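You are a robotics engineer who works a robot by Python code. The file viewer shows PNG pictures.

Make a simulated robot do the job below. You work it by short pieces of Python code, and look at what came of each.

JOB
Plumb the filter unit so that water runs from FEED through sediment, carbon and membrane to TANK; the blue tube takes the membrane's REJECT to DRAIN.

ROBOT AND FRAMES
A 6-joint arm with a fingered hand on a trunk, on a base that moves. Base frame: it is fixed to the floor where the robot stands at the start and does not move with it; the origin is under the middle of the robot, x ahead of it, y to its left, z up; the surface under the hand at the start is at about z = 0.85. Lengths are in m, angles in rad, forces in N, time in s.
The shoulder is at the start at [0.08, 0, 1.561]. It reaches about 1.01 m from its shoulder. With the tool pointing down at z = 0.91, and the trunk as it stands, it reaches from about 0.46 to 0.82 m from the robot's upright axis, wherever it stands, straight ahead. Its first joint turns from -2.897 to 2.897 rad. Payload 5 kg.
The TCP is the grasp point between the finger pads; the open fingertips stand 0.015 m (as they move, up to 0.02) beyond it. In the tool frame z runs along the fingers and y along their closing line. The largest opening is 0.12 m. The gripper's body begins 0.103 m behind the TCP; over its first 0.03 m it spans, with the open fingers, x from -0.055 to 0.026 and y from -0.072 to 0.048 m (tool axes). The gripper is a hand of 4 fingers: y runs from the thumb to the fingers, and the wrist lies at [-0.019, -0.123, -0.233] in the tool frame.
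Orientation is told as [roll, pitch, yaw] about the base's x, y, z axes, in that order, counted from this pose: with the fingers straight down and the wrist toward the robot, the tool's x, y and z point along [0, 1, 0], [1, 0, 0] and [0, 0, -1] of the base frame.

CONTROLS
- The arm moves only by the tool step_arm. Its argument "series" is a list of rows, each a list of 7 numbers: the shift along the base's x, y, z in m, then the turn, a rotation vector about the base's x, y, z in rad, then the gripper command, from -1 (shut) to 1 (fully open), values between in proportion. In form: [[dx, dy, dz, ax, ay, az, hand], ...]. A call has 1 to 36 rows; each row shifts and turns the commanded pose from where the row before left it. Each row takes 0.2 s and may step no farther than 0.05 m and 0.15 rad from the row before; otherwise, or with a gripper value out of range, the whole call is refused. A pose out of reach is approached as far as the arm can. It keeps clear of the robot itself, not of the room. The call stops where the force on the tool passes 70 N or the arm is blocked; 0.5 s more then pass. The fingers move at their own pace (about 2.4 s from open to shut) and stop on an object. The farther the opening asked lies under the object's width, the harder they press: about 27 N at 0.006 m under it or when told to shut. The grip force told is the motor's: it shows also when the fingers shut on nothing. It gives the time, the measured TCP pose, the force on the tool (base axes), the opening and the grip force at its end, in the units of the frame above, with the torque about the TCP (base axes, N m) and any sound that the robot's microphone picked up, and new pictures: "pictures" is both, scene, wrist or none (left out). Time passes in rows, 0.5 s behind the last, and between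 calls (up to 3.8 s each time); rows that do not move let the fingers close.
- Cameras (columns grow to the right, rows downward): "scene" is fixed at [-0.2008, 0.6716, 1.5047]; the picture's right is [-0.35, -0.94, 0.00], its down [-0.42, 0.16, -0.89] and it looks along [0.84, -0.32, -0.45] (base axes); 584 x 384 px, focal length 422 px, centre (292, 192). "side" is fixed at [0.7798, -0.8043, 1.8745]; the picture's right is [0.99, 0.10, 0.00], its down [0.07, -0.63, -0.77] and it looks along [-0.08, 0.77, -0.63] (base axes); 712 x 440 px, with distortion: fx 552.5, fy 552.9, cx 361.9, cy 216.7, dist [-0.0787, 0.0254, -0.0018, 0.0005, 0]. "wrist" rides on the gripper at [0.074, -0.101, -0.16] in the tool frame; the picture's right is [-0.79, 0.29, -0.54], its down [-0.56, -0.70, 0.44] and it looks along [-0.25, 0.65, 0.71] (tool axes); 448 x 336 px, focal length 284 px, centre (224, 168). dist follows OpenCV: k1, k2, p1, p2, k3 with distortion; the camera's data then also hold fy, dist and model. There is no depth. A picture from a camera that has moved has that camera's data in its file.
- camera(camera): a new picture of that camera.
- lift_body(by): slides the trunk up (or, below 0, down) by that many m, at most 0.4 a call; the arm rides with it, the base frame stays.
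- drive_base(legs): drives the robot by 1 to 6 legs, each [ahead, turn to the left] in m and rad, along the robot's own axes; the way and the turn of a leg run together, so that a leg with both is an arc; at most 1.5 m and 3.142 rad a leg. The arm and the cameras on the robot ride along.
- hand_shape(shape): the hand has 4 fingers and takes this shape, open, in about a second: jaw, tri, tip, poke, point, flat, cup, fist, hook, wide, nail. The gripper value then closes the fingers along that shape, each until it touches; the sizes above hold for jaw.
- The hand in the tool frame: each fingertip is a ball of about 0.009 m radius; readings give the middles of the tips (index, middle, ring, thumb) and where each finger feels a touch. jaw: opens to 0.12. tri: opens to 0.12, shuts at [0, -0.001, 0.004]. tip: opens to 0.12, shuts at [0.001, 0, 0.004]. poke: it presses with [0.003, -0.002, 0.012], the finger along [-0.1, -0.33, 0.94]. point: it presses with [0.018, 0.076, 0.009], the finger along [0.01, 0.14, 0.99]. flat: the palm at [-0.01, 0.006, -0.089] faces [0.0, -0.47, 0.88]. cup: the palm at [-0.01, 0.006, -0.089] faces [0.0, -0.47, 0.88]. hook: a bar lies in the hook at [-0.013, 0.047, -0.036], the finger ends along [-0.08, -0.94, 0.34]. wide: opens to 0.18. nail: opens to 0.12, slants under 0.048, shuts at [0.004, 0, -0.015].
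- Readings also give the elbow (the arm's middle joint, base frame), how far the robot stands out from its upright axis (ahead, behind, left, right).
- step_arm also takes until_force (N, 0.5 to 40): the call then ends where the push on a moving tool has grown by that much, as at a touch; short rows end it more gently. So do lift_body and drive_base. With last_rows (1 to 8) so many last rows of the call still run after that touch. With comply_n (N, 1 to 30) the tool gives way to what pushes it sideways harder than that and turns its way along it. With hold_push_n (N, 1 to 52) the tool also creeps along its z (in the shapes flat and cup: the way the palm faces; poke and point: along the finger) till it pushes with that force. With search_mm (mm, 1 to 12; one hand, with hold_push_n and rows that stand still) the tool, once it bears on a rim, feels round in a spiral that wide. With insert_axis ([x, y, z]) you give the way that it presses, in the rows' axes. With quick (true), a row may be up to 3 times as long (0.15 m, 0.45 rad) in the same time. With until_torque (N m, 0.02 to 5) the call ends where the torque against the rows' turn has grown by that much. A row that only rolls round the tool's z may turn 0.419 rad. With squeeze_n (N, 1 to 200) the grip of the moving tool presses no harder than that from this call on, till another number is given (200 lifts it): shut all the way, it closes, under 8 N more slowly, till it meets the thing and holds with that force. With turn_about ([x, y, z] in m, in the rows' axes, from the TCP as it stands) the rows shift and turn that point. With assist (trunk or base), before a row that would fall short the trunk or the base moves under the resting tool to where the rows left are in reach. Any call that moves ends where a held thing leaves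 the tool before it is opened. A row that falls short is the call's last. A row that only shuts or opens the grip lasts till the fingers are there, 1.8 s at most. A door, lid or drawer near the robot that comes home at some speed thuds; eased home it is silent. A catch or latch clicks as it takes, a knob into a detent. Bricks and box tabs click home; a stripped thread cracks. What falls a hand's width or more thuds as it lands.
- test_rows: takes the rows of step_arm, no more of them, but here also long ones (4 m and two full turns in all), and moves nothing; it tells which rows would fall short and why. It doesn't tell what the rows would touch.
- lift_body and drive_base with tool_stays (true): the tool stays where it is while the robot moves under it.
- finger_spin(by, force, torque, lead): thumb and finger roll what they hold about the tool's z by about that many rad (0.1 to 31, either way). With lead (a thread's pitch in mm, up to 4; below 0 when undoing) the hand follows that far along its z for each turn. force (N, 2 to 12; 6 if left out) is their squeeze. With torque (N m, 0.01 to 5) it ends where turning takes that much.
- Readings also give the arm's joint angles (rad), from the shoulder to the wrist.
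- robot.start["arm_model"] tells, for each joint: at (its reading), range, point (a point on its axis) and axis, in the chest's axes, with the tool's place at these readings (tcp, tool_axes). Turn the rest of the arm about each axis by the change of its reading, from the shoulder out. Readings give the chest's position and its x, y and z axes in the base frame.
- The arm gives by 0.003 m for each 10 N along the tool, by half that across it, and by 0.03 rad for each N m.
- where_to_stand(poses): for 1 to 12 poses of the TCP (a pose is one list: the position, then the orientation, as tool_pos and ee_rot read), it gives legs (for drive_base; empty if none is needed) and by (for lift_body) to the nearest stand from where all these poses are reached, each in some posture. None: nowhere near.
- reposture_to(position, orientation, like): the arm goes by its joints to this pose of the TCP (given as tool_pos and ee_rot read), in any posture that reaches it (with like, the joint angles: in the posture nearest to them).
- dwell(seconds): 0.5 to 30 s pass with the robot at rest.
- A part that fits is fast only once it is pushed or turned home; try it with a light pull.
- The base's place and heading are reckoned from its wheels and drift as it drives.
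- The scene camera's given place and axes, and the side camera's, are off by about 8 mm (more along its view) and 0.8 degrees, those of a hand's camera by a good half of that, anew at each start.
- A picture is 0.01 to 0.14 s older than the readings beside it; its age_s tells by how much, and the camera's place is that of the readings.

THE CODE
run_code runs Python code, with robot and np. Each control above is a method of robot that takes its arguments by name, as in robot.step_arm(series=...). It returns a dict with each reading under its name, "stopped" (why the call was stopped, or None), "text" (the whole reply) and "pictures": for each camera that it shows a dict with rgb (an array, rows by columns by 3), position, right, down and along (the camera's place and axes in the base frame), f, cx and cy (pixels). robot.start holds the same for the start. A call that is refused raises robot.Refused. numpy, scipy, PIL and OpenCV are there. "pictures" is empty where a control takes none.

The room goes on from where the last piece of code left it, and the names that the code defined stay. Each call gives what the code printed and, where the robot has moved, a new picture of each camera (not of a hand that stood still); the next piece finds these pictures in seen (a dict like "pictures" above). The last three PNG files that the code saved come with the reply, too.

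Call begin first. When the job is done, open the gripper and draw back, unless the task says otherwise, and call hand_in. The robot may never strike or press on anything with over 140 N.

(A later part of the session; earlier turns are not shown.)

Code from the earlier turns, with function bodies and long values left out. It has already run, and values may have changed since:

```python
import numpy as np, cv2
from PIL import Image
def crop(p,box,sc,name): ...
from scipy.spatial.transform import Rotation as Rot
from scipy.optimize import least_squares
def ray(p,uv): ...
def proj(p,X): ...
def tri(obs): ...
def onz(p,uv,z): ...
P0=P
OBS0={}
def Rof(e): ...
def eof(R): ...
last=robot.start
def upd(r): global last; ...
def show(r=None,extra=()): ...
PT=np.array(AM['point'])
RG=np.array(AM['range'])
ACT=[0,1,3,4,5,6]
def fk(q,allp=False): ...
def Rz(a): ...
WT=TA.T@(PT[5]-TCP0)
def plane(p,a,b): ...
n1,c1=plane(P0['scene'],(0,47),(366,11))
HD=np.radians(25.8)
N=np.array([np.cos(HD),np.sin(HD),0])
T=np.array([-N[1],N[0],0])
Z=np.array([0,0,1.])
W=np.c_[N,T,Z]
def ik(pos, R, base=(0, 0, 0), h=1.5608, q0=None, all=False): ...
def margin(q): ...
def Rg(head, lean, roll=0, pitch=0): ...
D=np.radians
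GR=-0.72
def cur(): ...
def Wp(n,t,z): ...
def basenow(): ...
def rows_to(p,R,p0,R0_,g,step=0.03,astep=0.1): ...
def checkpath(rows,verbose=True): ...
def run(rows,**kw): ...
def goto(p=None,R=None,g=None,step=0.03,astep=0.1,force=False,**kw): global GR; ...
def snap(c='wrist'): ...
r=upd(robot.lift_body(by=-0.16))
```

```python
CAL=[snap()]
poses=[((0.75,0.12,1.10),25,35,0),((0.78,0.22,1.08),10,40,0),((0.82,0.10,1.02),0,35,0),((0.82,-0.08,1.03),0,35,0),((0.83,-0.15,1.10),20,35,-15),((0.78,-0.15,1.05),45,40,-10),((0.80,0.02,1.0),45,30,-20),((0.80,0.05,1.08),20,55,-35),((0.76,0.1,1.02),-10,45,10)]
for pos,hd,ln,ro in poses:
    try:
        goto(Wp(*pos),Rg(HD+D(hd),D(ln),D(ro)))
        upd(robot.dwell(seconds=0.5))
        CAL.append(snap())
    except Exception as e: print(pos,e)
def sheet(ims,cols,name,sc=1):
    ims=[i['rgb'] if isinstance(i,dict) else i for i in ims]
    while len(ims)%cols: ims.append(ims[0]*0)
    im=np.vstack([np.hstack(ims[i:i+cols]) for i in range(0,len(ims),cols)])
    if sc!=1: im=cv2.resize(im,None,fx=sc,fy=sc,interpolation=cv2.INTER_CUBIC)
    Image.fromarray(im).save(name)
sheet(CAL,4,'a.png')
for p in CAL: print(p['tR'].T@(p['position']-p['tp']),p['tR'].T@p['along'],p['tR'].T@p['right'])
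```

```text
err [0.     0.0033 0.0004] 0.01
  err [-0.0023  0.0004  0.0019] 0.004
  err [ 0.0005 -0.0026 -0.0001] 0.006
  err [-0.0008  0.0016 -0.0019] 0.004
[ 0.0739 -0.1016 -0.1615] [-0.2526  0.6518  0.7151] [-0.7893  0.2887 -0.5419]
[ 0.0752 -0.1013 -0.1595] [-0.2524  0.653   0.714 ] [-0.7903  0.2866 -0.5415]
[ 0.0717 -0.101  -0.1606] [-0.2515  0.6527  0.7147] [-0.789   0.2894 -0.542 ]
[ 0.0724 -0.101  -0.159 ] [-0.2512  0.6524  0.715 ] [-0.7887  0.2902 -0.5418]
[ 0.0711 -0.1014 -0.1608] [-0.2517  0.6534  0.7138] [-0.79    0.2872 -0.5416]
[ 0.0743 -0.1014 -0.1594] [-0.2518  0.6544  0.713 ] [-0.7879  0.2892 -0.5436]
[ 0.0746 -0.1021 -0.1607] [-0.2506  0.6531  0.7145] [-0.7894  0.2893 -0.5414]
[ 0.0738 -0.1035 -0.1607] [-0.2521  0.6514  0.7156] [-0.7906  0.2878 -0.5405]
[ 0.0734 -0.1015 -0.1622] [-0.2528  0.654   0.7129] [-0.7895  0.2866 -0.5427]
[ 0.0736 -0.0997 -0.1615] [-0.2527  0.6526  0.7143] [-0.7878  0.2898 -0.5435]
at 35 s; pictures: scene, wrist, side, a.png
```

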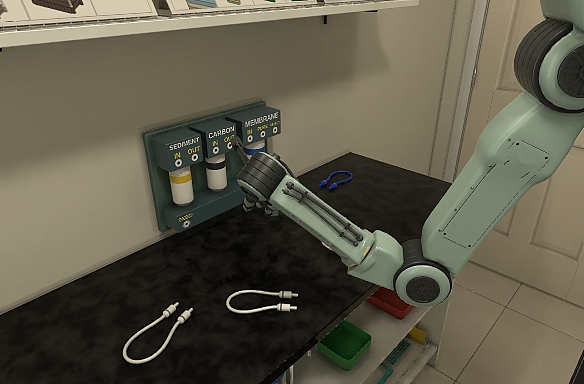

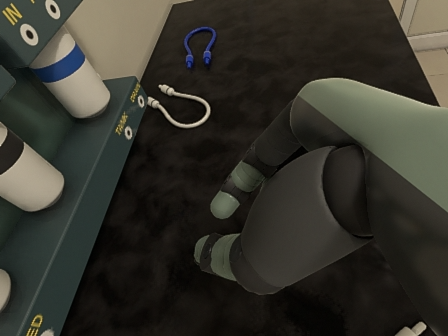

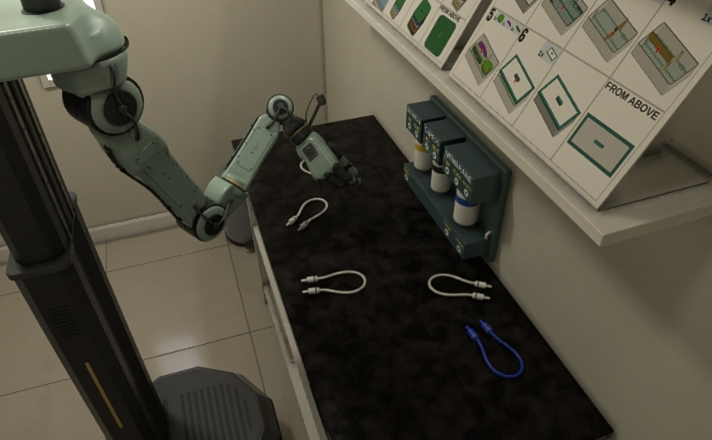

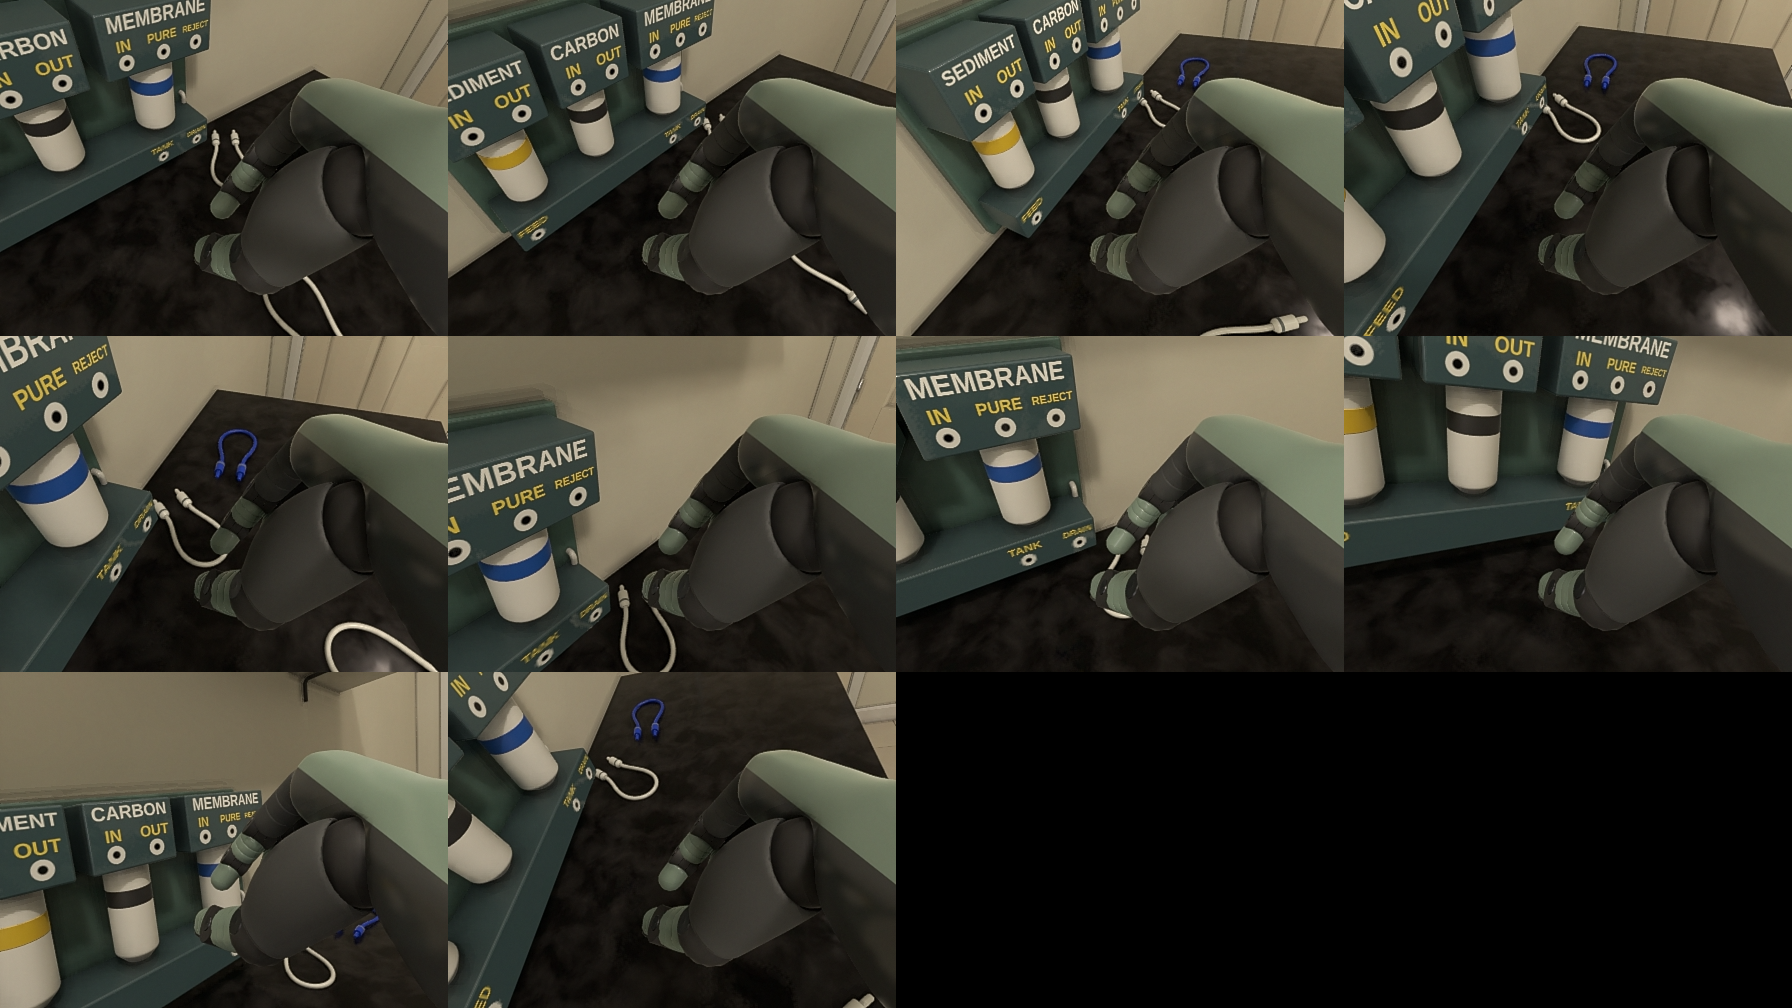

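```python
from scipy import ndimage as ndi
def findports(p):
    g=p['rgb'].astype(float).min(2)
    G=cv2.resize(g,None,fx=4,fy=4,interpolation=cv2.INTER_CUBIC)
    m=G>95
    lab,n=ndi.label(m);out=[]
    for i,sl in enumerate(ndi.find_objects(lab)):
        a=lab[sl]==i+1
        if a.sum()<200 or a.sum()>12000: continue
        if sl[0].start==0 or sl[1].start==0 or sl[0].stop==G.shape[0]: continue
        f=ndi.binary_fill_holes(a);h=f&~a
        if h.sum()<10: continue
        c=max(cv2.findContours(f.astype(np.uint8),cv2.RETR_EXTERNAL,cv2.CHAIN_APPROX_NONE)[0],key=len)
        e=cv2.fitEllipse(c);ar=np.pi*e[1][0]*e[1][1]/4
        if abs(f.sum()/ar-1.03)>0.07: continue
        cf=np.array(ndi.center_of_mass(f))[::-1];ch=np.array(ndi.center_of_mass(h))[::-1]
        if np.linalg.norm(cf-ch)>6: continue
        off=np.array([sl[1].start,sl[0].start])
        out.append(((ch+off+.5)/4-.5,(cf+off+.5)/4-.5,e[1][1]/4,np.sqrt(h.sum()/f.sum())))
    return out
PORT={k:tri(v)[0] for k,v in OBS0.items()}
obs=[]
for i,p in enumerate(CAL):
    for ch,cf,d,ra in findports(p):
        ds={k:np.linalg.norm(proj(p,X)-ch) for k,X in PORT.items()};k=min(ds,key=ds.get)
        dist=(PORT[k]-p['position'])@p['along']
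        if ds[k]<25: obs.append((i,k,ch,cf)); print(i,k,round(ds[k],1),np.round(ch,1),np.round(cf-ch,2),'dia',round(d*dist/284.3,4),round(ra,2))
```

```text
0 REJ 11.1 [195.2  41.4] [-0.18 -0.18] dia 0.0204 0.4
0 PURE 11.3 [163.4  51.3] [-0.2  -0.21] dia 0.0198 0.4
0 MIN 11.6 [126.7  62.8] [-0.33 -0.2 ] dia 0.0194 0.41
0 COUT 12.4 [62. 83.] [-0.18 -0.22] dia 0.0206 0.41
0 DRAIN 7.5 [196.4 138.5] [-0.08 -0.14] dia 0.0195 0.41
0 TANK 7.2 [163.4 156. ] [-0.12 -0.17] dia 0.0192 0.41
1 REJ 9.7 [254.3  28.9] [-0.16 -0.08] dia 0.0214 0.39
1 PURE 10.0 [232.1  39.3] [-0.18 -0.12] dia 0.0208 0.39
1 MIN 10.5 [206.9  51. ] [-0.3 -0.1] dia 0.0206 0.39
1 COUT 18.8 [152.6  58.6] [-0.04 -0.02] dia 0.0127 0.76
1 COUT 11.4 [163.7  71.2] [-0.21 -0.15] dia 0.0195 0.4
1 CIN 12.1 [129.9  87. ] [-0.2 -0.2] dia 0.0192 0.41
1 SOUT 12.9 [ 73.5 113.3] [-0.25 -0.24] dia 0.0199 0.41
1 DRAIN 6.9 [249.  121.1] [-0.05 -0.1 ] dia 0.0196 0.38
1 SIN 19.1 [ 24.4 136.3] [-0.27 -0.21] dia 0.0219 0.41
1 TANK 6.9 [224.7 138.4] [-0.12 -0.13] dia 0.0194 0.39
1 FEED 7.8 [ 90.1 234.1] [-0.28 -0.11] dia 0.0216 0.41
2 REJ 8.2 [223.8  12.9] [-0.19 -0.  ] dia 0.0236 0.34
2 PURE 10.1 [208.   24.6] [-0.23 -0.18] dia 0.0231 0.36
2 COUT 19.5 [171.8  32.3] [-0.13  0.01] dia 0.0141 0.67
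2 COUT 11.4 [180.4  44.6] [-0.23 -0.07] dia 0.021 0.37
2 CIN 12.5 [158.4  60.7] [-0.22 -0.1 ] dia 0.0204 0.37
2 SOUT 22.2 [105.8  76. ] [-0.03  0.04] dia 0.0133 0.72
2 SOUT 13.4 [120.8  88.2] [-0.31 -0.11] dia 0.0196 0.38
2 DRAIN 7.4 [243.   94.4] [-0.27  0.24] dia 0.021 0.29
2 SIN 19.0 [ 87.2 112.8] [-0.34 -0.13] dia 0.019 0.39
2 TANK 7.3 [227.8 112.7] [-0.1  -0.13] dia 0.0204 0.31
2 FEED 9.4 [140.5 217.7] [-0.32 -0.02] dia 0.0207 0.38
3 COUT 18.3 [99.5 34.2] [-0.58 -0.25] dia 0.0208 0.4
3 CIN 22.2 [57.3 62. ] [-0.75 -0.29] dia 0.02 0.41
3 DRAIN 8.6 [197.7 102. ] [-0.26  0.14] dia 0.0192 0.35
3 TANK 9.2 [180.4 127.9] [-0.26 -0.06] dia 0.0188 0.35
3 FEED 16.3 [ 52.1 318.6] [-0.68  0.13] dia 0.0238 0.41
4 REJ 19.8 [100.3  48.8] [-0.6  -0.21] dia 0.0203 0.41
4 PURE 23.2 [56.1 80.6] [-0.8 -0.3] dia 0.0194 0.42
4 DRAIN 11.8 [147.  187.6] [-0.25 -0.14] dia 0.0194 0.4
4 TANK 12.7 [115.7 235.8] [-0.3 -0.3] dia 0.0202 0.41
5 REJ 15.4 [129.9 160.2] [-0.39 -0.18] dia 0.0191 0.41
5 PURE 17.5 [ 77.6 183.9] [-0.43 -0.23] dia 0.0203 0.42
5 DRAIN 9.8 [147.5 278.4] [-0.1  -0.28] dia 0.0204 0.45
5 TANK 10.6 [ 96.6 321.3] [-0.3  -0.26] dia 0.0228 0.44
6 REJ 10.1 [159.6  81.4] [-0.09 -0.13] dia 0.0197 0.4
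6 PURE 9.5 [109.1  91. ] [-0.07 -0.16] dia 0.0212 0.4
6 MIN 8.4 [ 52.  101.8] [-0.27 -0.24] dia 0.0233 0.41
6 DRAIN 6.3 [183.1 205.7] [-0.09 -0.16] dia 0.0204 0.39
6 TANK 5.0 [132.4 223.6] [ 0.01 -0.31] dia 0.0212 0.4
7 CIN 15.0 [113.1  27.5] [-0.23 -0.19] dia 0.0223 0.41
7 COUT 14.1 [168.9  34.9] [-0.21 -0.2 ] dia 0.0211 0.4
7 MIN 13.2 [236.1  43.8] [-0.32 -0.14] dia 0.0212 0.4
7 PURE 12.9 [273.2  48.7] [-0.22 -0.09] dia 0.0214 0.4
7 REJ 12.8 [304.9  52.9] [-0.24 -0.11] dia 0.0215 0.39
8 PURE 10.5 [231.7 158.6] [-0.18  0.09] dia 0.0191 0.39
8 COUT 21.0 [145.2 158.7] [-0.1  -0.03] dia 0.0121 0.77
8 MIN 11.1 [205.2 164.1] [-0.34  0.1 ] dia 0.0192 0.4
8 COUT 12.4 [156.8 174.1] [-0.21  0.06] dia 0.0191 0.4
8 CIN 13.8 [116.2 182.5] [-0.19 -0.  ] dia 0.0194 0.41
8 SOUT 15.7 [ 42.3 197.7] [-0.19  0.04] dia 0.0223 0.42
9 MIN 17.6 [29.2 34.1] [-0.53  0.05] dia 0.0232 0.41
9 DRAIN 10.1 [140.7 100.9] [-0.16  0.05] dia 0.0199 0.4
9 TANK 10.6 [128.2 132.4] [-0.2  -0.07] dia 0.0194 0.4
at 35 s; pictures: none, as the robot has not moved
```

```python
obs=[]
for i,p in enumerate(CAL):
    for ch,cf,d,ra in findports(p):
        if ra>0.55: continue
        ds={k:np.linalg.norm(proj(p,X)-ch) for k,X in PORT.items()};k=min(ds,key=ds.get)
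        if ds[k]<25: obs.append((i,k,cf))
KEYS=list(PORT)
def fixcam(p,x):
    B=np.c_[p['right'],p['down'],p['along']];q=dict(p)
    q['position']=np.array(p['position'])+B@x[:3];B=B@Rot.from_rotvec(x[3:6]).as_matrix()
    q['right'],q['down'],q['along']=B.T
    q['cx']=p['cx']-.5;q['cy']=p['cy']-.5
    return q
CT=np.mean([p['tR'].T@(p['position']-p['tp']) for p in CAL],0)
CB=Rot.from_matrix([p['tR'].T@np.c_[p['right'],p['down'],p['along']] for p in CAL]).mean().as_matrix()
def fromtool(p):
    q=dict(p);q['position']=p['tp']+p['tR']@CT;q['right'],q['down'],q['along']=(p['tR']@CB).T;return q
for mode in ('tool','pic'):
    CC=[fromtool(p) if mode=='tool' else p for p in CAL]
    def res(x):
        C=[fixcam(p,x[:6]) for p in CC];X=x[6:].reshape(-1,3)
        return np.r_[np.concatenate([proj(C[i],X[KEYS.index(k)])-uv for i,k,uv in obs]),x[:3]/0.005*0.3,x[3:6]/0.008*0.3]
    s=least_squares(res,np.r_[np.zeros(6),np.concatenate([PORT[k] for k in KEYS])])
    print(mode,'rms',np.sqrt(np.mean(s.fun[:-6]**2)),s.x[:6])
    print(np.sqrt(np.diag(np.linalg.inv(s.jac.T@s.jac)))[:9]*np.sqrt(np.mean(s.fun[:-6]**2)))
    for k,X in zip(KEYS,s.x[6:].reshape(-1,3)): print(k,X@W)
```

```text
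tool rms 2.0316748351579363 [-0.0014  0.005   0.0037  0.0212  0.0065  0.0128]
[0.003  0.0027 0.0019 0.005  0.0058 0.005  0.0062 0.0022 0.0088]
FEED [0.9516 0.1694 0.9323]
SIN [0.9522 0.1695 1.1036]
SOUT [0.9488 0.1234 1.1048]
CIN [0.9487 0.056  1.1038]
COUT [0.9476 0.0076 1.1041]
MIN [ 0.9448 -0.0647  1.1046]
PURE [ 0.9511 -0.1167  1.1011]
REJ [ 0.95   -0.168   1.1013]
TANK [ 0.9444 -0.0978  0.9349]
DRAIN [ 0.9416 -0.1658  0.9361]
pic rms 2.138940890381187 [-0.0022  0.0051  0.0007  0.0156  0.0099  0.0077]
[0.0032 0.0028 0.002  0.0053 0.0061 0.0052 0.0064 0.0023 0.0093]
FEED [0.9485 0.1728 0.9333]
SIN [0.9488 0.1729 1.1045]
SOUT [0.9488 0.1249 1.1037]
CIN [0.9488 0.0579 1.1023]
COUT [0.948  0.0091 1.1026]
MIN [ 0.9433 -0.0622  1.1045]
PURE [ 0.9491 -0.114   1.1006]
REJ [ 0.9484 -0.1654  1.1007]
TANK [ 0.9428 -0.0956  0.9333]
DRAIN [ 0.9404 -0.1641  0.9341]
at 35 s; pictures: none, as the robot has not moved
```

```python
rr=s.fun[:-6].reshape(-1,2)
for i in range(len(CAL)):
    print(i,[(k,np.round(e,1).tolist()) for (j,k,_),e in zip(obs,rr) if j==i])
for _ in range(3):
    r=upd(robot.dwell(seconds=0.5));p=snap();print(r['tool_pos'],r['ee_rot'],r['joint angles'],p['position'],p['along'],[np.round(a[1],2) for a in findports(p)])
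```

```text
0 [('REJ', [-2.3, 1.4]), ('PURE', [-2.3, 1.4]), ('MIN', [-0.2, 0.7]), ('COUT', [0.4, 0.2]), ('DRAIN', [-0.9, 0.4]), ('TANK', [-0.8, 0.2])]
1 [('REJ', [-3.2, 2.7]), ('PURE', [-3.0, 2.8]), ('MIN', [0.2, 1.6]), ('COUT', [-0.0, 1.5]), ('CIN', [-0.0, 1.9]), ('SOUT', [0.5, 1.1]), ('DRAIN', [-0.3, 0.7]), ('SIN', [0.4, 0.9]), ('TANK', [-0.1, 0.6]), ('FEED', [0.1, 1.2])]
2 [('REJ', [9.4, -6.6]), ('PURE', [11.5, -7.9]), ('COUT', [-1.9, 1.5]), ('CIN', [-1.8, 1.6]), ('SOUT', [-1.0, 0.1]), ('DRAIN', [-1.2, 0.1]), ('SIN', [-0.6, -0.8]), ('TANK', [-1.2, -0.0]), ('FEED', [-0.7, -0.6])]
3 [('COUT', [0.4, -1.1]), ('CIN', [0.6, -1.3]), ('DRAIN', [0.5, -1.0]), ('TANK', [0.4, -1.2]), ('FEED', [0.1, -0.3])]
4 [('REJ', [-1.8, -0.3]), ('PURE', [-1.6, -0.7]), ('DRAIN', [0.5, -0.9]), ('TANK', [0.3, -1.0])]
5 [('REJ', [0.6, -0.8]), ('PURE', [0.6, -0.7]), ('DRAIN', [1.3, 1.4]), ('TANK', [1.1, 1.8])]
6 [('REJ', [2.7, 0.9]), ('PURE', [2.9, 1.1]), ('MIN', [1.1, -0.2]), ('DRAIN', [0.2, -0.6]), ('TANK', [0.4, -0.4])]
7 [('CIN', [1.0, -1.1]), ('COUT', [0.8, -1.1]), ('MIN', [0.3, -2.4]), ('PURE', [-3.7, 0.6]), ('REJ', [-3.9, 0.6])]
8 [('PURE', [-2.9, 2.0]), ('MIN', [-0.3, -0.7]), ('COUT', [-0.2, 0.4]), ('CIN', [-0.3, 0.7]), ('SOUT', [0.3, -0.8])]
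9 [('MIN', [0.0, 1.1]), ('DRAIN', [-1.4, 0.7]), ('TANK', [-1.6, 0.7])]
[0.6409, 0.4211, 1.0217] [0.789, 0.171, -1.296] [-0.557, 0.276, 0.0, 1.932, -0.904, -1.887, 2.182] [0.5615 0.4716 1.2024] [ 0.459  -0.4188 -0.7835] [array([28.86, 34.27]), array([140.64, 100.93]), array([128.07, 132.4 ])]
[0.6409, 0.4211, 1.0217] [0.789, 0.171, -1.296] [-0.557, 0.276, 0.0, 1.932, -0.904, -1.887, 2.182] [0.5615 0.4716 1.2023] [ 0.459  -0.4188 -0.7835] [array([28.8 , 34.24]), array([140.62, 100.95]), array([128.04, 132.4 ])]
[0.6409, 0.4211, 1.0217] [0.789, 0.171, -1.296] [-0.557, 0.276, 0.0, 1.932, -0.904, -1.887, 2.182] [0.5615 0.4715 1.2023] [ 0.459  -0.4188 -0.7835] [array([28.81, 34.26]), array([140.63, 100.93]), array([128.04, 132.4 ])]
at 37 s; pictures: scene, wrist, side
```

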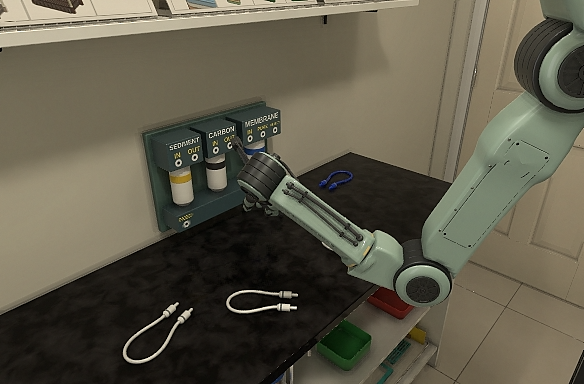

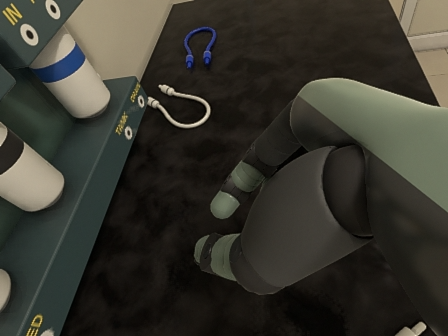

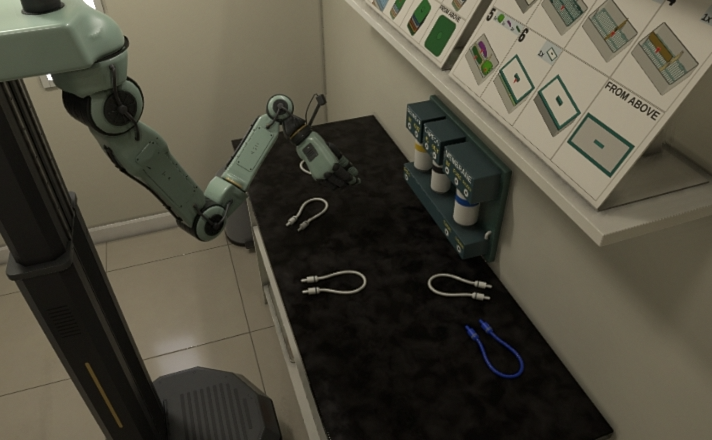

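```python
obs=[(i,{'PURE':'MIN','REJ':'PURE'}.get(k,k) if i==2 else k,uv) for i,k,uv in obs]
for mode in ('tool','pic'):
    CC=[fromtool(p) if mode=='tool' else p for p in CAL]
    s=least_squares(res,np.r_[np.zeros(6),np.concatenate([PORT[k] for k in KEYS])])
    print(mode,'rms',np.sqrt(np.mean(s.fun[:-6]**2)),s.x[:6])
    print(np.sqrt(np.diag(np.linalg.inv(s.jac.T@s.jac)))[:9]*np.sqrt(np.mean(s.fun[:-6]**2)))
    for k,X in zip(KEYS,s.x[6:].reshape(-1,3)): print(k,X@W)
rr=s.fun[:-6].reshape(-1,2)
for i in range(len(CAL)):
    print(i,[(k,np.round(e,1).tolist()) for (j,k,_),e in zip(obs,rr) if j==i])
```

```text
tool rms 0.38333462415054126 [ 0.0042 -0.0006  0.004   0.0021 -0.0032 -0.0011]
[0.0006 0.0005 0.0004 0.001  0.0011 0.0009 0.0012 0.0004 0.0017]
FEED [0.9499 0.1704 0.9274]
SIN [0.9505 0.1691 1.1019]
SOUT [0.9484 0.1221 1.1025]
CIN [0.9472 0.0546 1.1026]
COUT [0.9458 0.0071 1.1027]
MIN [ 0.9451 -0.0657  1.1023]
PURE [ 0.945  -0.116   1.1023]
REJ [ 0.9438 -0.1659  1.1024]
TANK [ 0.9447 -0.0986  0.9283]
DRAIN [ 0.9436 -0.1684  0.9281]
pic rms 0.4796546368791264 [ 0.0034 -0.0008  0.0011 -0.0041  0.0004 -0.0067]
[0.0007 0.0006 0.0004 0.0012 0.0014 0.0012 0.0014 0.0006 0.0021]
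FEED [0.9467 0.1737 0.9284]
SIN [0.9471 0.1723 1.1028]
SOUT [0.9483 0.1236 1.1013]
CIN [0.9473 0.0565 1.1011]
COUT [0.9462 0.0086 1.1011]
MIN [ 0.9434 -0.0631  1.1021]
PURE [ 0.943  -0.1135  1.1019]
REJ [ 0.9421 -0.1633  1.102 ]
TANK [ 0.943  -0.0965  0.9266]
DRAIN [ 0.9423 -0.1668  0.9259]
0 [('REJ', [-0.4, -0.2]), ('PURE', [-0.3, -0.1]), ('MIN', [-0.3, -0.1]), ('COUT', [0.4, -0.4]), ('DRAIN', [-0.6, -0.1]), ('TANK', [-0.5, -0.2])]
1 [('REJ', [0.7, 0.4]), ('PURE', [0.6, 0.5]), ('MIN', [0.8, 0.7]), ('COUT', [0.6, 0.8]), ('CIN', [0.7, 0.7]), ('SOUT', [0.8, 0.7]), ('DRAIN', [0.2, 0.6]), ('SIN', [0.4, 0.8]), ('TANK', [0.3, 0.6]), ('FEED', [0.1, 0.5])]
2 [('PURE', [0.2, -0.6]), ('MIN', [0.2, -0.5]), ('COUT', [-0.4, -0.2]), ('CIN', [-0.6, -0.2]), ('SOUT', [-0.8, -0.3]), ('DRAIN', [-0.1, -0.3]), ('SIN', [-0.6, -0.8]), ('TANK', [-0.2, -0.2]), ('FEED', [-0.6, -0.4])]
3 [('COUT', [0.1, -0.0]), ('CIN', [0.0, 0.0]), ('DRAIN', [0.4, -0.4]), ('TANK', [0.4, -0.2]), ('FEED', [0.2, -0.0])]
4 [('REJ', [-0.2, -0.5]), ('PURE', [-0.1, -0.3]), ('DRAIN', [-0.4, -0.6]), ('TANK', [-0.4, -0.7])]
5 [('REJ', [-0.0, 0.6]), ('PURE', [0.1, 0.7]), ('DRAIN', [-0.3, 0.4]), ('TANK', [-0.1, 0.4])]
6 [('REJ', [0.6, 0.4]), ('PURE', [0.8, 0.5]), ('MIN', [0.7, 0.5]), ('DRAIN', [0.5, 0.2]), ('TANK', [0.3, 0.1])]
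7 [('CIN', [0.5, -0.3]), ('COUT', [0.0, -0.2]), ('MIN', [-0.2, -0.9]), ('PURE', [-0.3, -0.7]), ('REJ', [-0.4, -0.7])]
8 [('PURE', [-1.2, -0.3]), ('MIN', [-1.1, -0.5]), ('COUT', [-0.9, 0.0]), ('CIN', [-0.6, -0.0]), ('SOUT', [-0.1, -0.3])]
9 [('MIN', [0.3, 0.3]), ('DRAIN', [0.2, 0.2]), ('TANK', [0.1, 0.3])]
at 37 s; pictures: none, as the robot has not moved
```

```python
def avgcam(p):
    q=dict(p);a=fromtool(p)
    q['position']=(a['position']+p['position'])/2
    B=Rot.from_matrix([np.c_[c['right'],c['down'],c['along']] for c in (a,p)]).mean().as_matrix()
    q['right'],q['down'],q['along']=B.T;return q
CC=[avgcam(p) for p in CAL]
LOW=('FEED','TANK','DRAIN')
def ports_of(y):
    h=HD+y[0];n=np.array([np.cos(h),np.sin(h),0]);t=np.array([-n[1],n[0],0])
    return {k:n*(y[1]+(y[4] if k in LOW else 0))+t*y[5+i]+Z*(y[3] if k in LOW else y[2]) for i,k in enumerate(KEYS)}
def res2(x):
    Pp=ports_of(x[6:21]);E=x[21:].reshape(-1,6)
    C=[fixcam(p,x[:6]+e) for p,e in zip(CC,E)]
    return np.r_[np.concatenate([proj(C[i],Pp[k])-uv for i,k,uv in obs])/0.1,x[:3]/0.004,x[3:6]/0.006,(E/([0.0006]*3+[0.001]*3)).ravel()]
x0=np.r_[np.zeros(6),0,0.946,1.102,0.928,0,[(PORT[k]@T) for k in KEYS],np.zeros(6*len(CC))]
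s2=least_squares(res2,x0)
print(np.sqrt(np.mean(s2.fun[:2*len(obs)]**2))*.1,s2.x[:21]);print(np.sqrt(np.diag(np.linalg.inv(s2.jac.T@s2.jac)))[:21]);print(s2.x[21:].reshape(-1,6).std(0))
XW=s2.x[:6];PORT=ports_of(s2.x[6:21]);HD=HD+s2.x[6]
N=np.array([np.cos(HD),np.sin(HD),0]);T=np.array([-N[1],N[0],0]);W=np.c_[N,T,Z]
for k in KEYS: print(k,PORT[k]@W)
def wc(p): return fixcam(avgcam(p),XW)
```

```text
0.03436755765494174 [ 0.0033  0.0004  0.0032  0.0014 -0.0017 -0.0021 -0.0169  0.9456  1.1019  0.9274  0.0002  0.188   0.187   0.1391  0.0722  0.0243 -0.0484 -0.0984 -0.1483
 -0.0816 -0.1513]
[0.0009 0.0008 0.0009 0.0009 0.0014 0.0012 0.0015 0.0007 0.001  0.0011 0.0002 0.0015 0.0015 0.0015 0.0015 0.0015 0.0015 0.0015 0.0016 0.0015 0.0016]
[0.0002 0.0003 0.0002 0.0003 0.0004 0.0005]
FEED [0.9458 0.188  0.9274]
SIN [0.9456 0.187  1.1019]
SOUT [0.9456 0.1391 1.1019]
CIN [0.9456 0.0722 1.1019]
COUT [0.9456 0.0243 1.1019]
MIN [ 0.9456 -0.0484  1.1019]
PURE [ 0.9456 -0.0984  1.1019]
REJ [ 0.9456 -0.1483  1.1019]
TANK [ 0.9458 -0.0816  0.9274]
DRAIN [ 0.9458 -0.1513  0.9274]
at 37 s; pictures: none, as the robot has not moved
```

```python
def gcrop(p,box,sc,name=None,step=10,pts=None,gain=1.0):
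    a=p['rgb'] if isinstance(p,dict) else p
    x0,y0,x1,y1=[int(v) for v in box];x0=max(x0,0);y0=max(y0,0);x1=min(x1,a.shape[1]);y1=min(y1,a.shape[0])
    im=cv2.resize(a[y0:y1,x0:x1],None,fx=sc,fy=sc,interpolation=cv2.INTER_CUBIC)
    if gain!=1: im=(255*(im/255.)**(1/gain)).astype(np.uint8)
    f=lambda u,v:(int(round((u-x0+.5)*sc-.5)),int(round((v-y0+.5)*sc-.5)))
    for u in range((x0//step+1)*step,x1,step):
        cv2.line(im,(f(u,0)[0],0),(f(u,0)[0],8),(255,255,0),1);cv2.putText(im,str(u),(f(u,0)[0]-12,20),0,0.4,(255,255,0),1)
    for v in range((y0//step+1)*step,y1,step):
        cv2.line(im,(0,f(0,v)[1]),(8,f(0,v)[1]),(255,255,0),1);cv2.putText(im,str(v),(10,f(0,v)[1]+4),0,0.4,(255,255,0),1)
    if pts is not None:
        for u,v in np.atleast_2d(pts): cv2.drawMarker(im,f(u,v),(255,0,0),cv2.MARKER_CROSS,7,1)
    if name: Image.fromarray(im).save(name)
    return im
gcrop(P0['scene'],(110,160,390,375),5,'a.png')
gcrop(P0['side'],(275,145,535,385),5,'b.png')
gcrop(P0['wrist'],(110,120,280,336),5,'c.png')
```

```text
at 37 s; pictures: a.png, b.png, c.png
```

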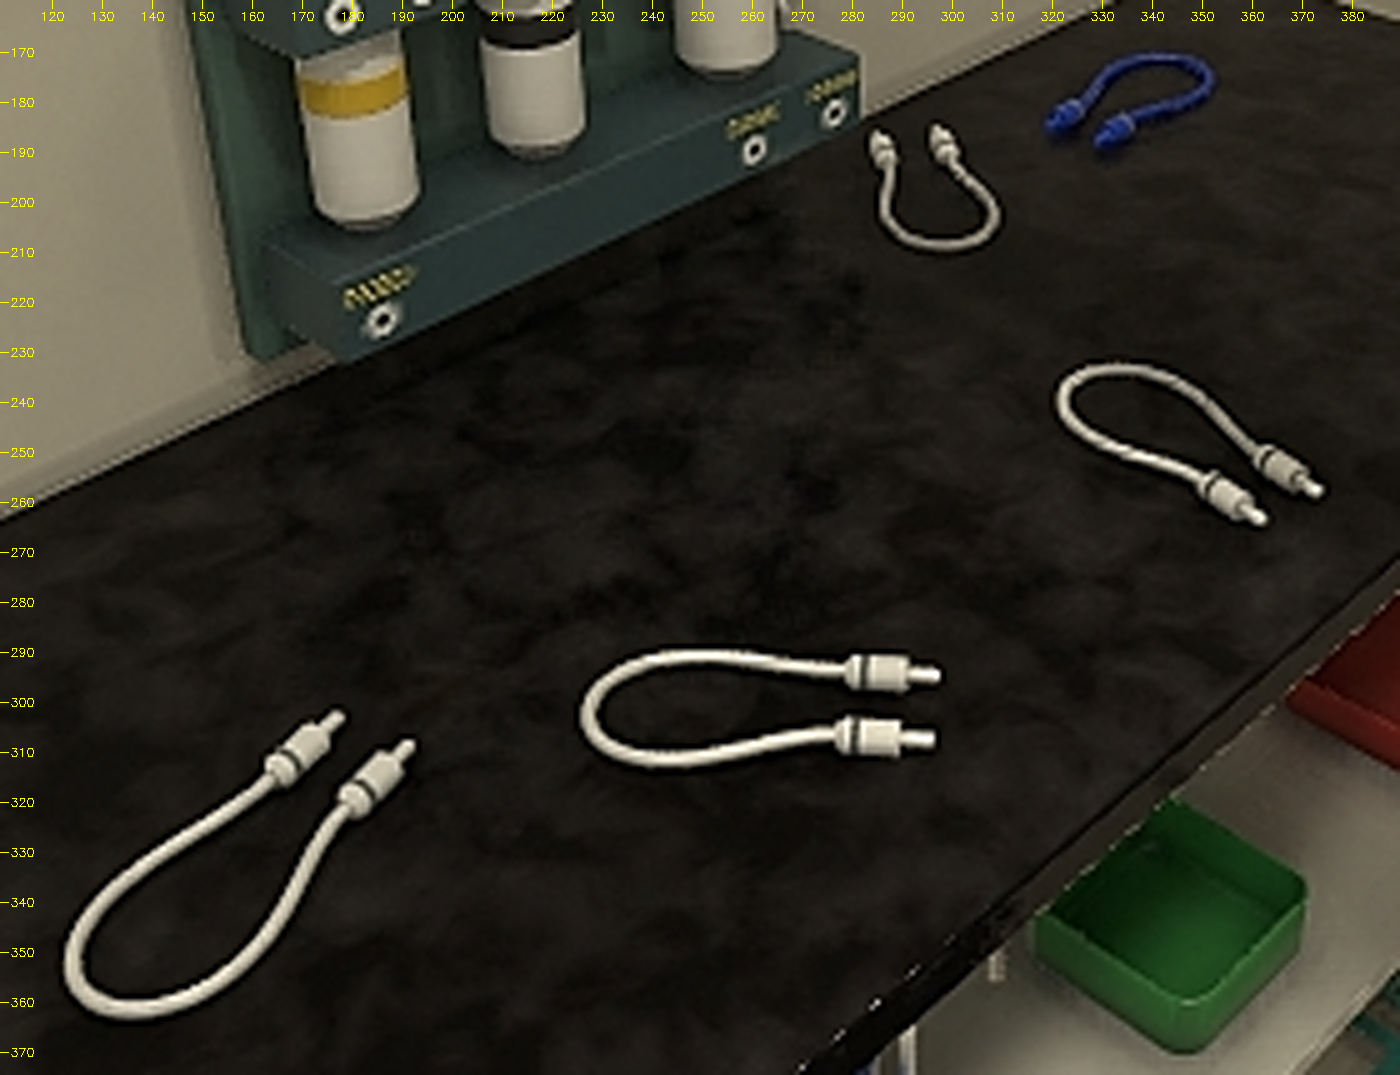

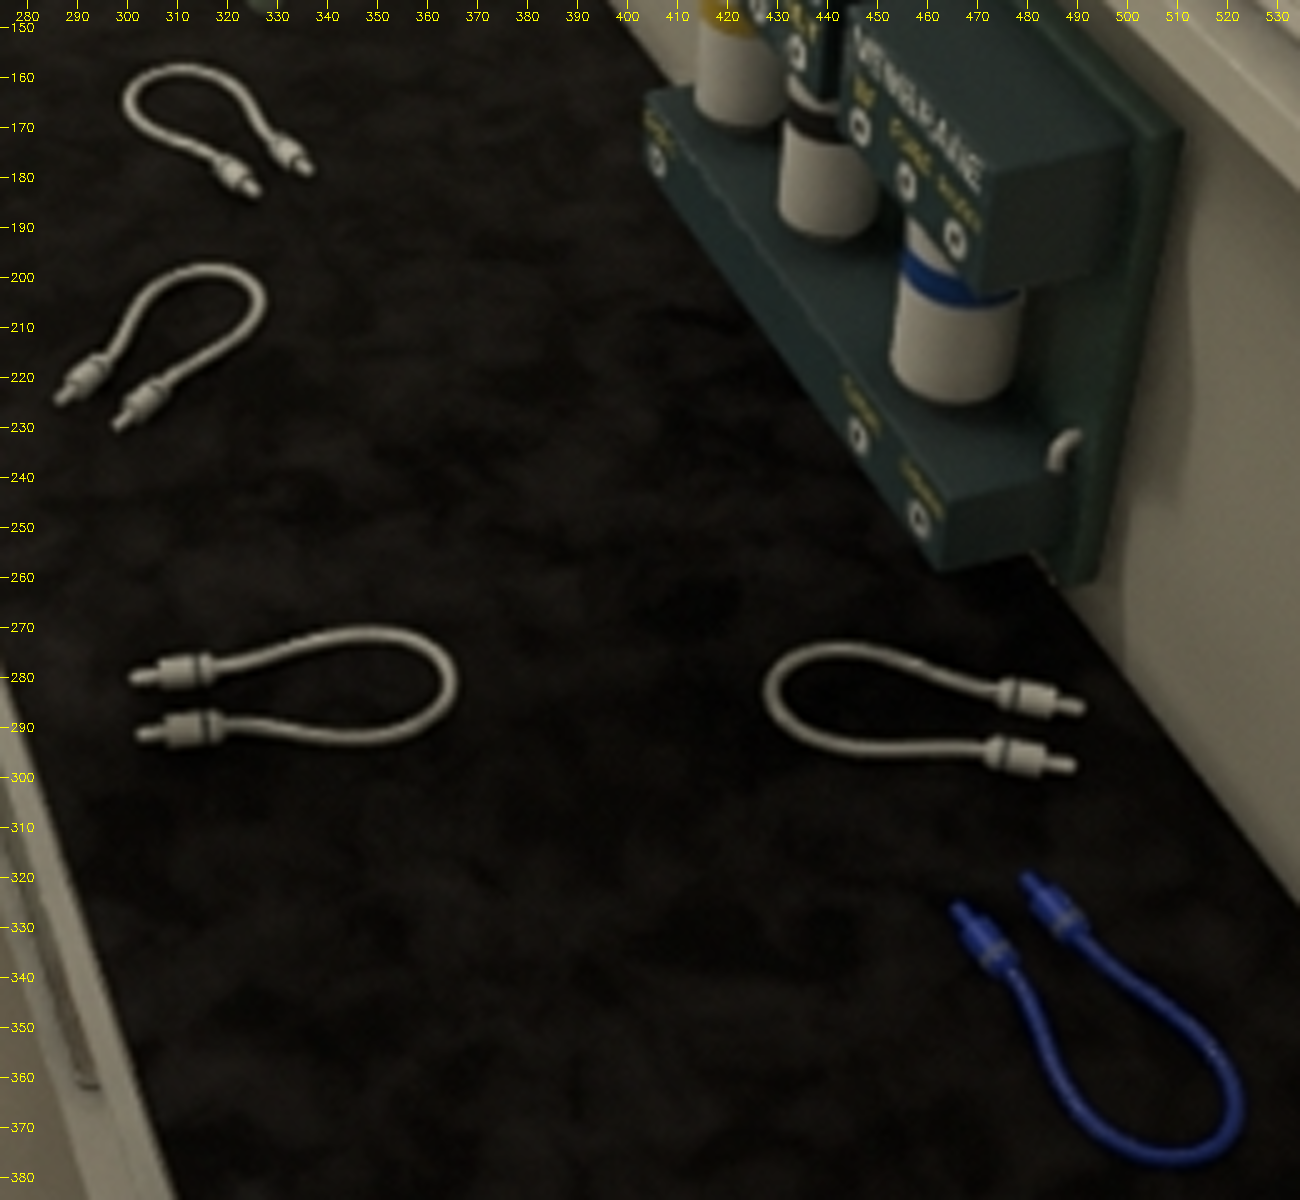

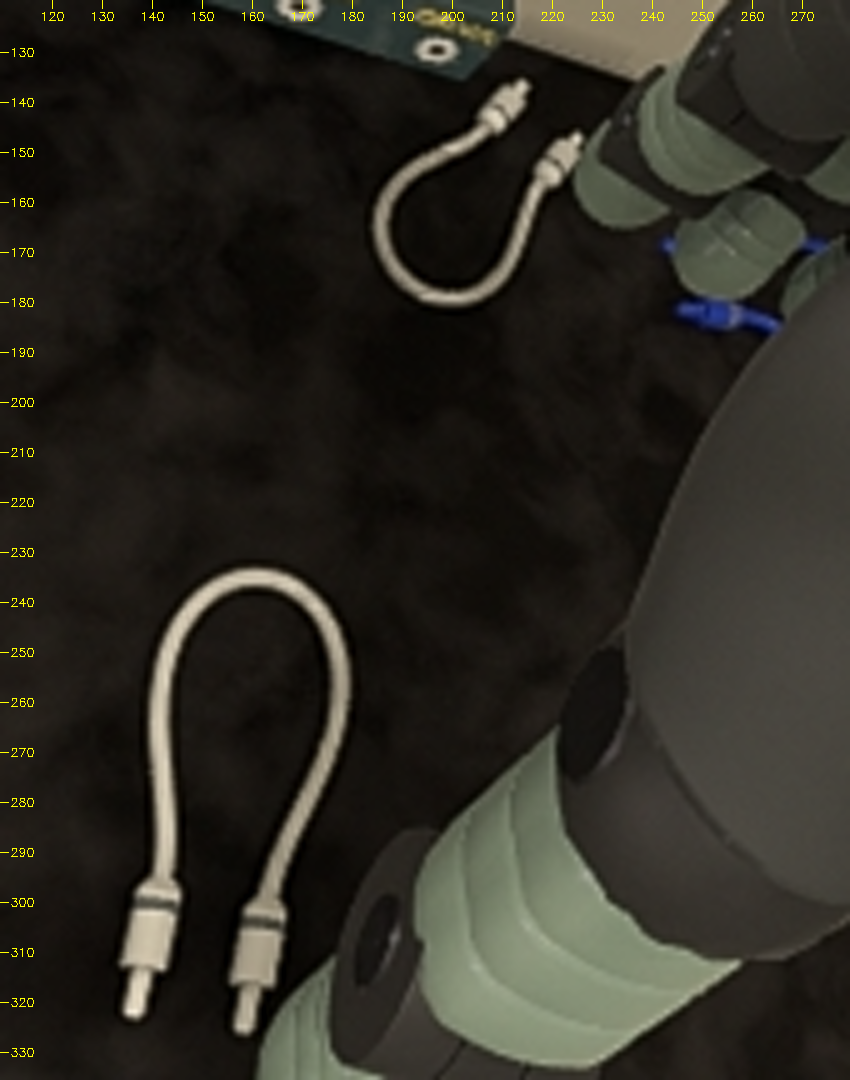

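```python
tsc={'t1a':(337,718),'t1b':(407,747),'t2a':(933,675),'t2b':(928,739),'t3a':(1317,489),'t3b':(1259,518),'t4a':(876,135),'t4b':(936,130),'ba':(1051,127),'bb':(1100,142)}
tsd={'t1a':(307,169),'t1b':(254,189),'t2b':(60,399),'t2a':(118,424),'t3b':(137,677),'t3a':(143,734),'t4a':(1078,707),'t4b':(1069,765),'ba':(1028,879),'bb':(958,909)}
tsc={k:(np.array(v)+.5)/5-.5+[110,160] for k,v in tsc.items()};tsd={k:(np.array(v)+.5)/5-.5+[275,145] for k,v in tsd.items()}
TK=list(tsc)
def res3(x):
    a=fixcam(P0['scene'],x[:6]);b=fixcam(P0['side'],x[6:12]);r=[]
    for k in KEYS: r+=list((proj(a,PORT[k])-OBS0[k][0][1])/.3)+list((proj(b,PORT[k])-OBS0[k][1][1])/.3)
    for k,xy in zip(TK,x[13:].reshape(-1,2)):
        X=np.r_[xy,x[12]];r+=list((proj(a,X)-tsc[k])/.4)+list((proj(b,X)-tsd[k])/.4)
    return np.r_[r,x[:3]/.015,x[3:6]/.02,x[6:9]/.015,x[9:12]/.02]
x0=np.r_[np.zeros(12),.858,np.concatenate([onz(P0['side'],tsd[k],.858)[:2] for k in TK])]
s3=least_squares(res3,x0);print(np.sqrt(np.mean(s3.fun**2)),s3.x[:13]);print(np.sqrt(np.diag(np.linalg.inv(s3.jac.T@s3.jac)))[:17])
XS={'scene':s3.x[:6],'side':s3.x[6:12]}
TIP={k:np.r_[xy,s3.x[12]] for k,xy in zip(TK,s3.x[13:].reshape(-1,2))}
for k in TK: print(k,TIP[k]@W)
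ims=[]
for i in (2,3,4,5,9):
    c=wc(CAL[i]);uv=proj(c,[TIP[k] for k in TK]);ims.append(gcrop(c,(0,0,448,336),2,pts=uv,step=50))
sheet(ims[:4],2,'a.png')
```

```text
0.3977745932513698 [ 0.0053 -0.0006 -0.0081 -0.0101  0.0219  0.0156 -0.006  -0.0019  0.0031  0.0078  0.0081  0.0106  0.8602]
[0.0034 0.0028 0.002  0.0022 0.0028 0.0022 0.004  0.0034 0.0027 0.0022 0.0027 0.0022 0.0008 0.0013 0.0011 0.0013 0.0011]
t1a [0.7724 0.3407 0.8602]
t1b [0.7341 0.3305 0.8602]
t2a [0.596  0.1393 0.8602]
t2b [0.5697 0.1718 0.8602]
t3a [ 0.5463 -0.1     0.8602]
t3b [ 0.5541 -0.0597  0.8602]
t4a [ 0.9975 -0.2432  0.8602]
t4b [ 0.9729 -0.277   0.8602]
ba [ 0.9177 -0.3349  0.8602]
bb [ 0.8778 -0.3396  0.8602]
at 37 s; pictures: a.png
```

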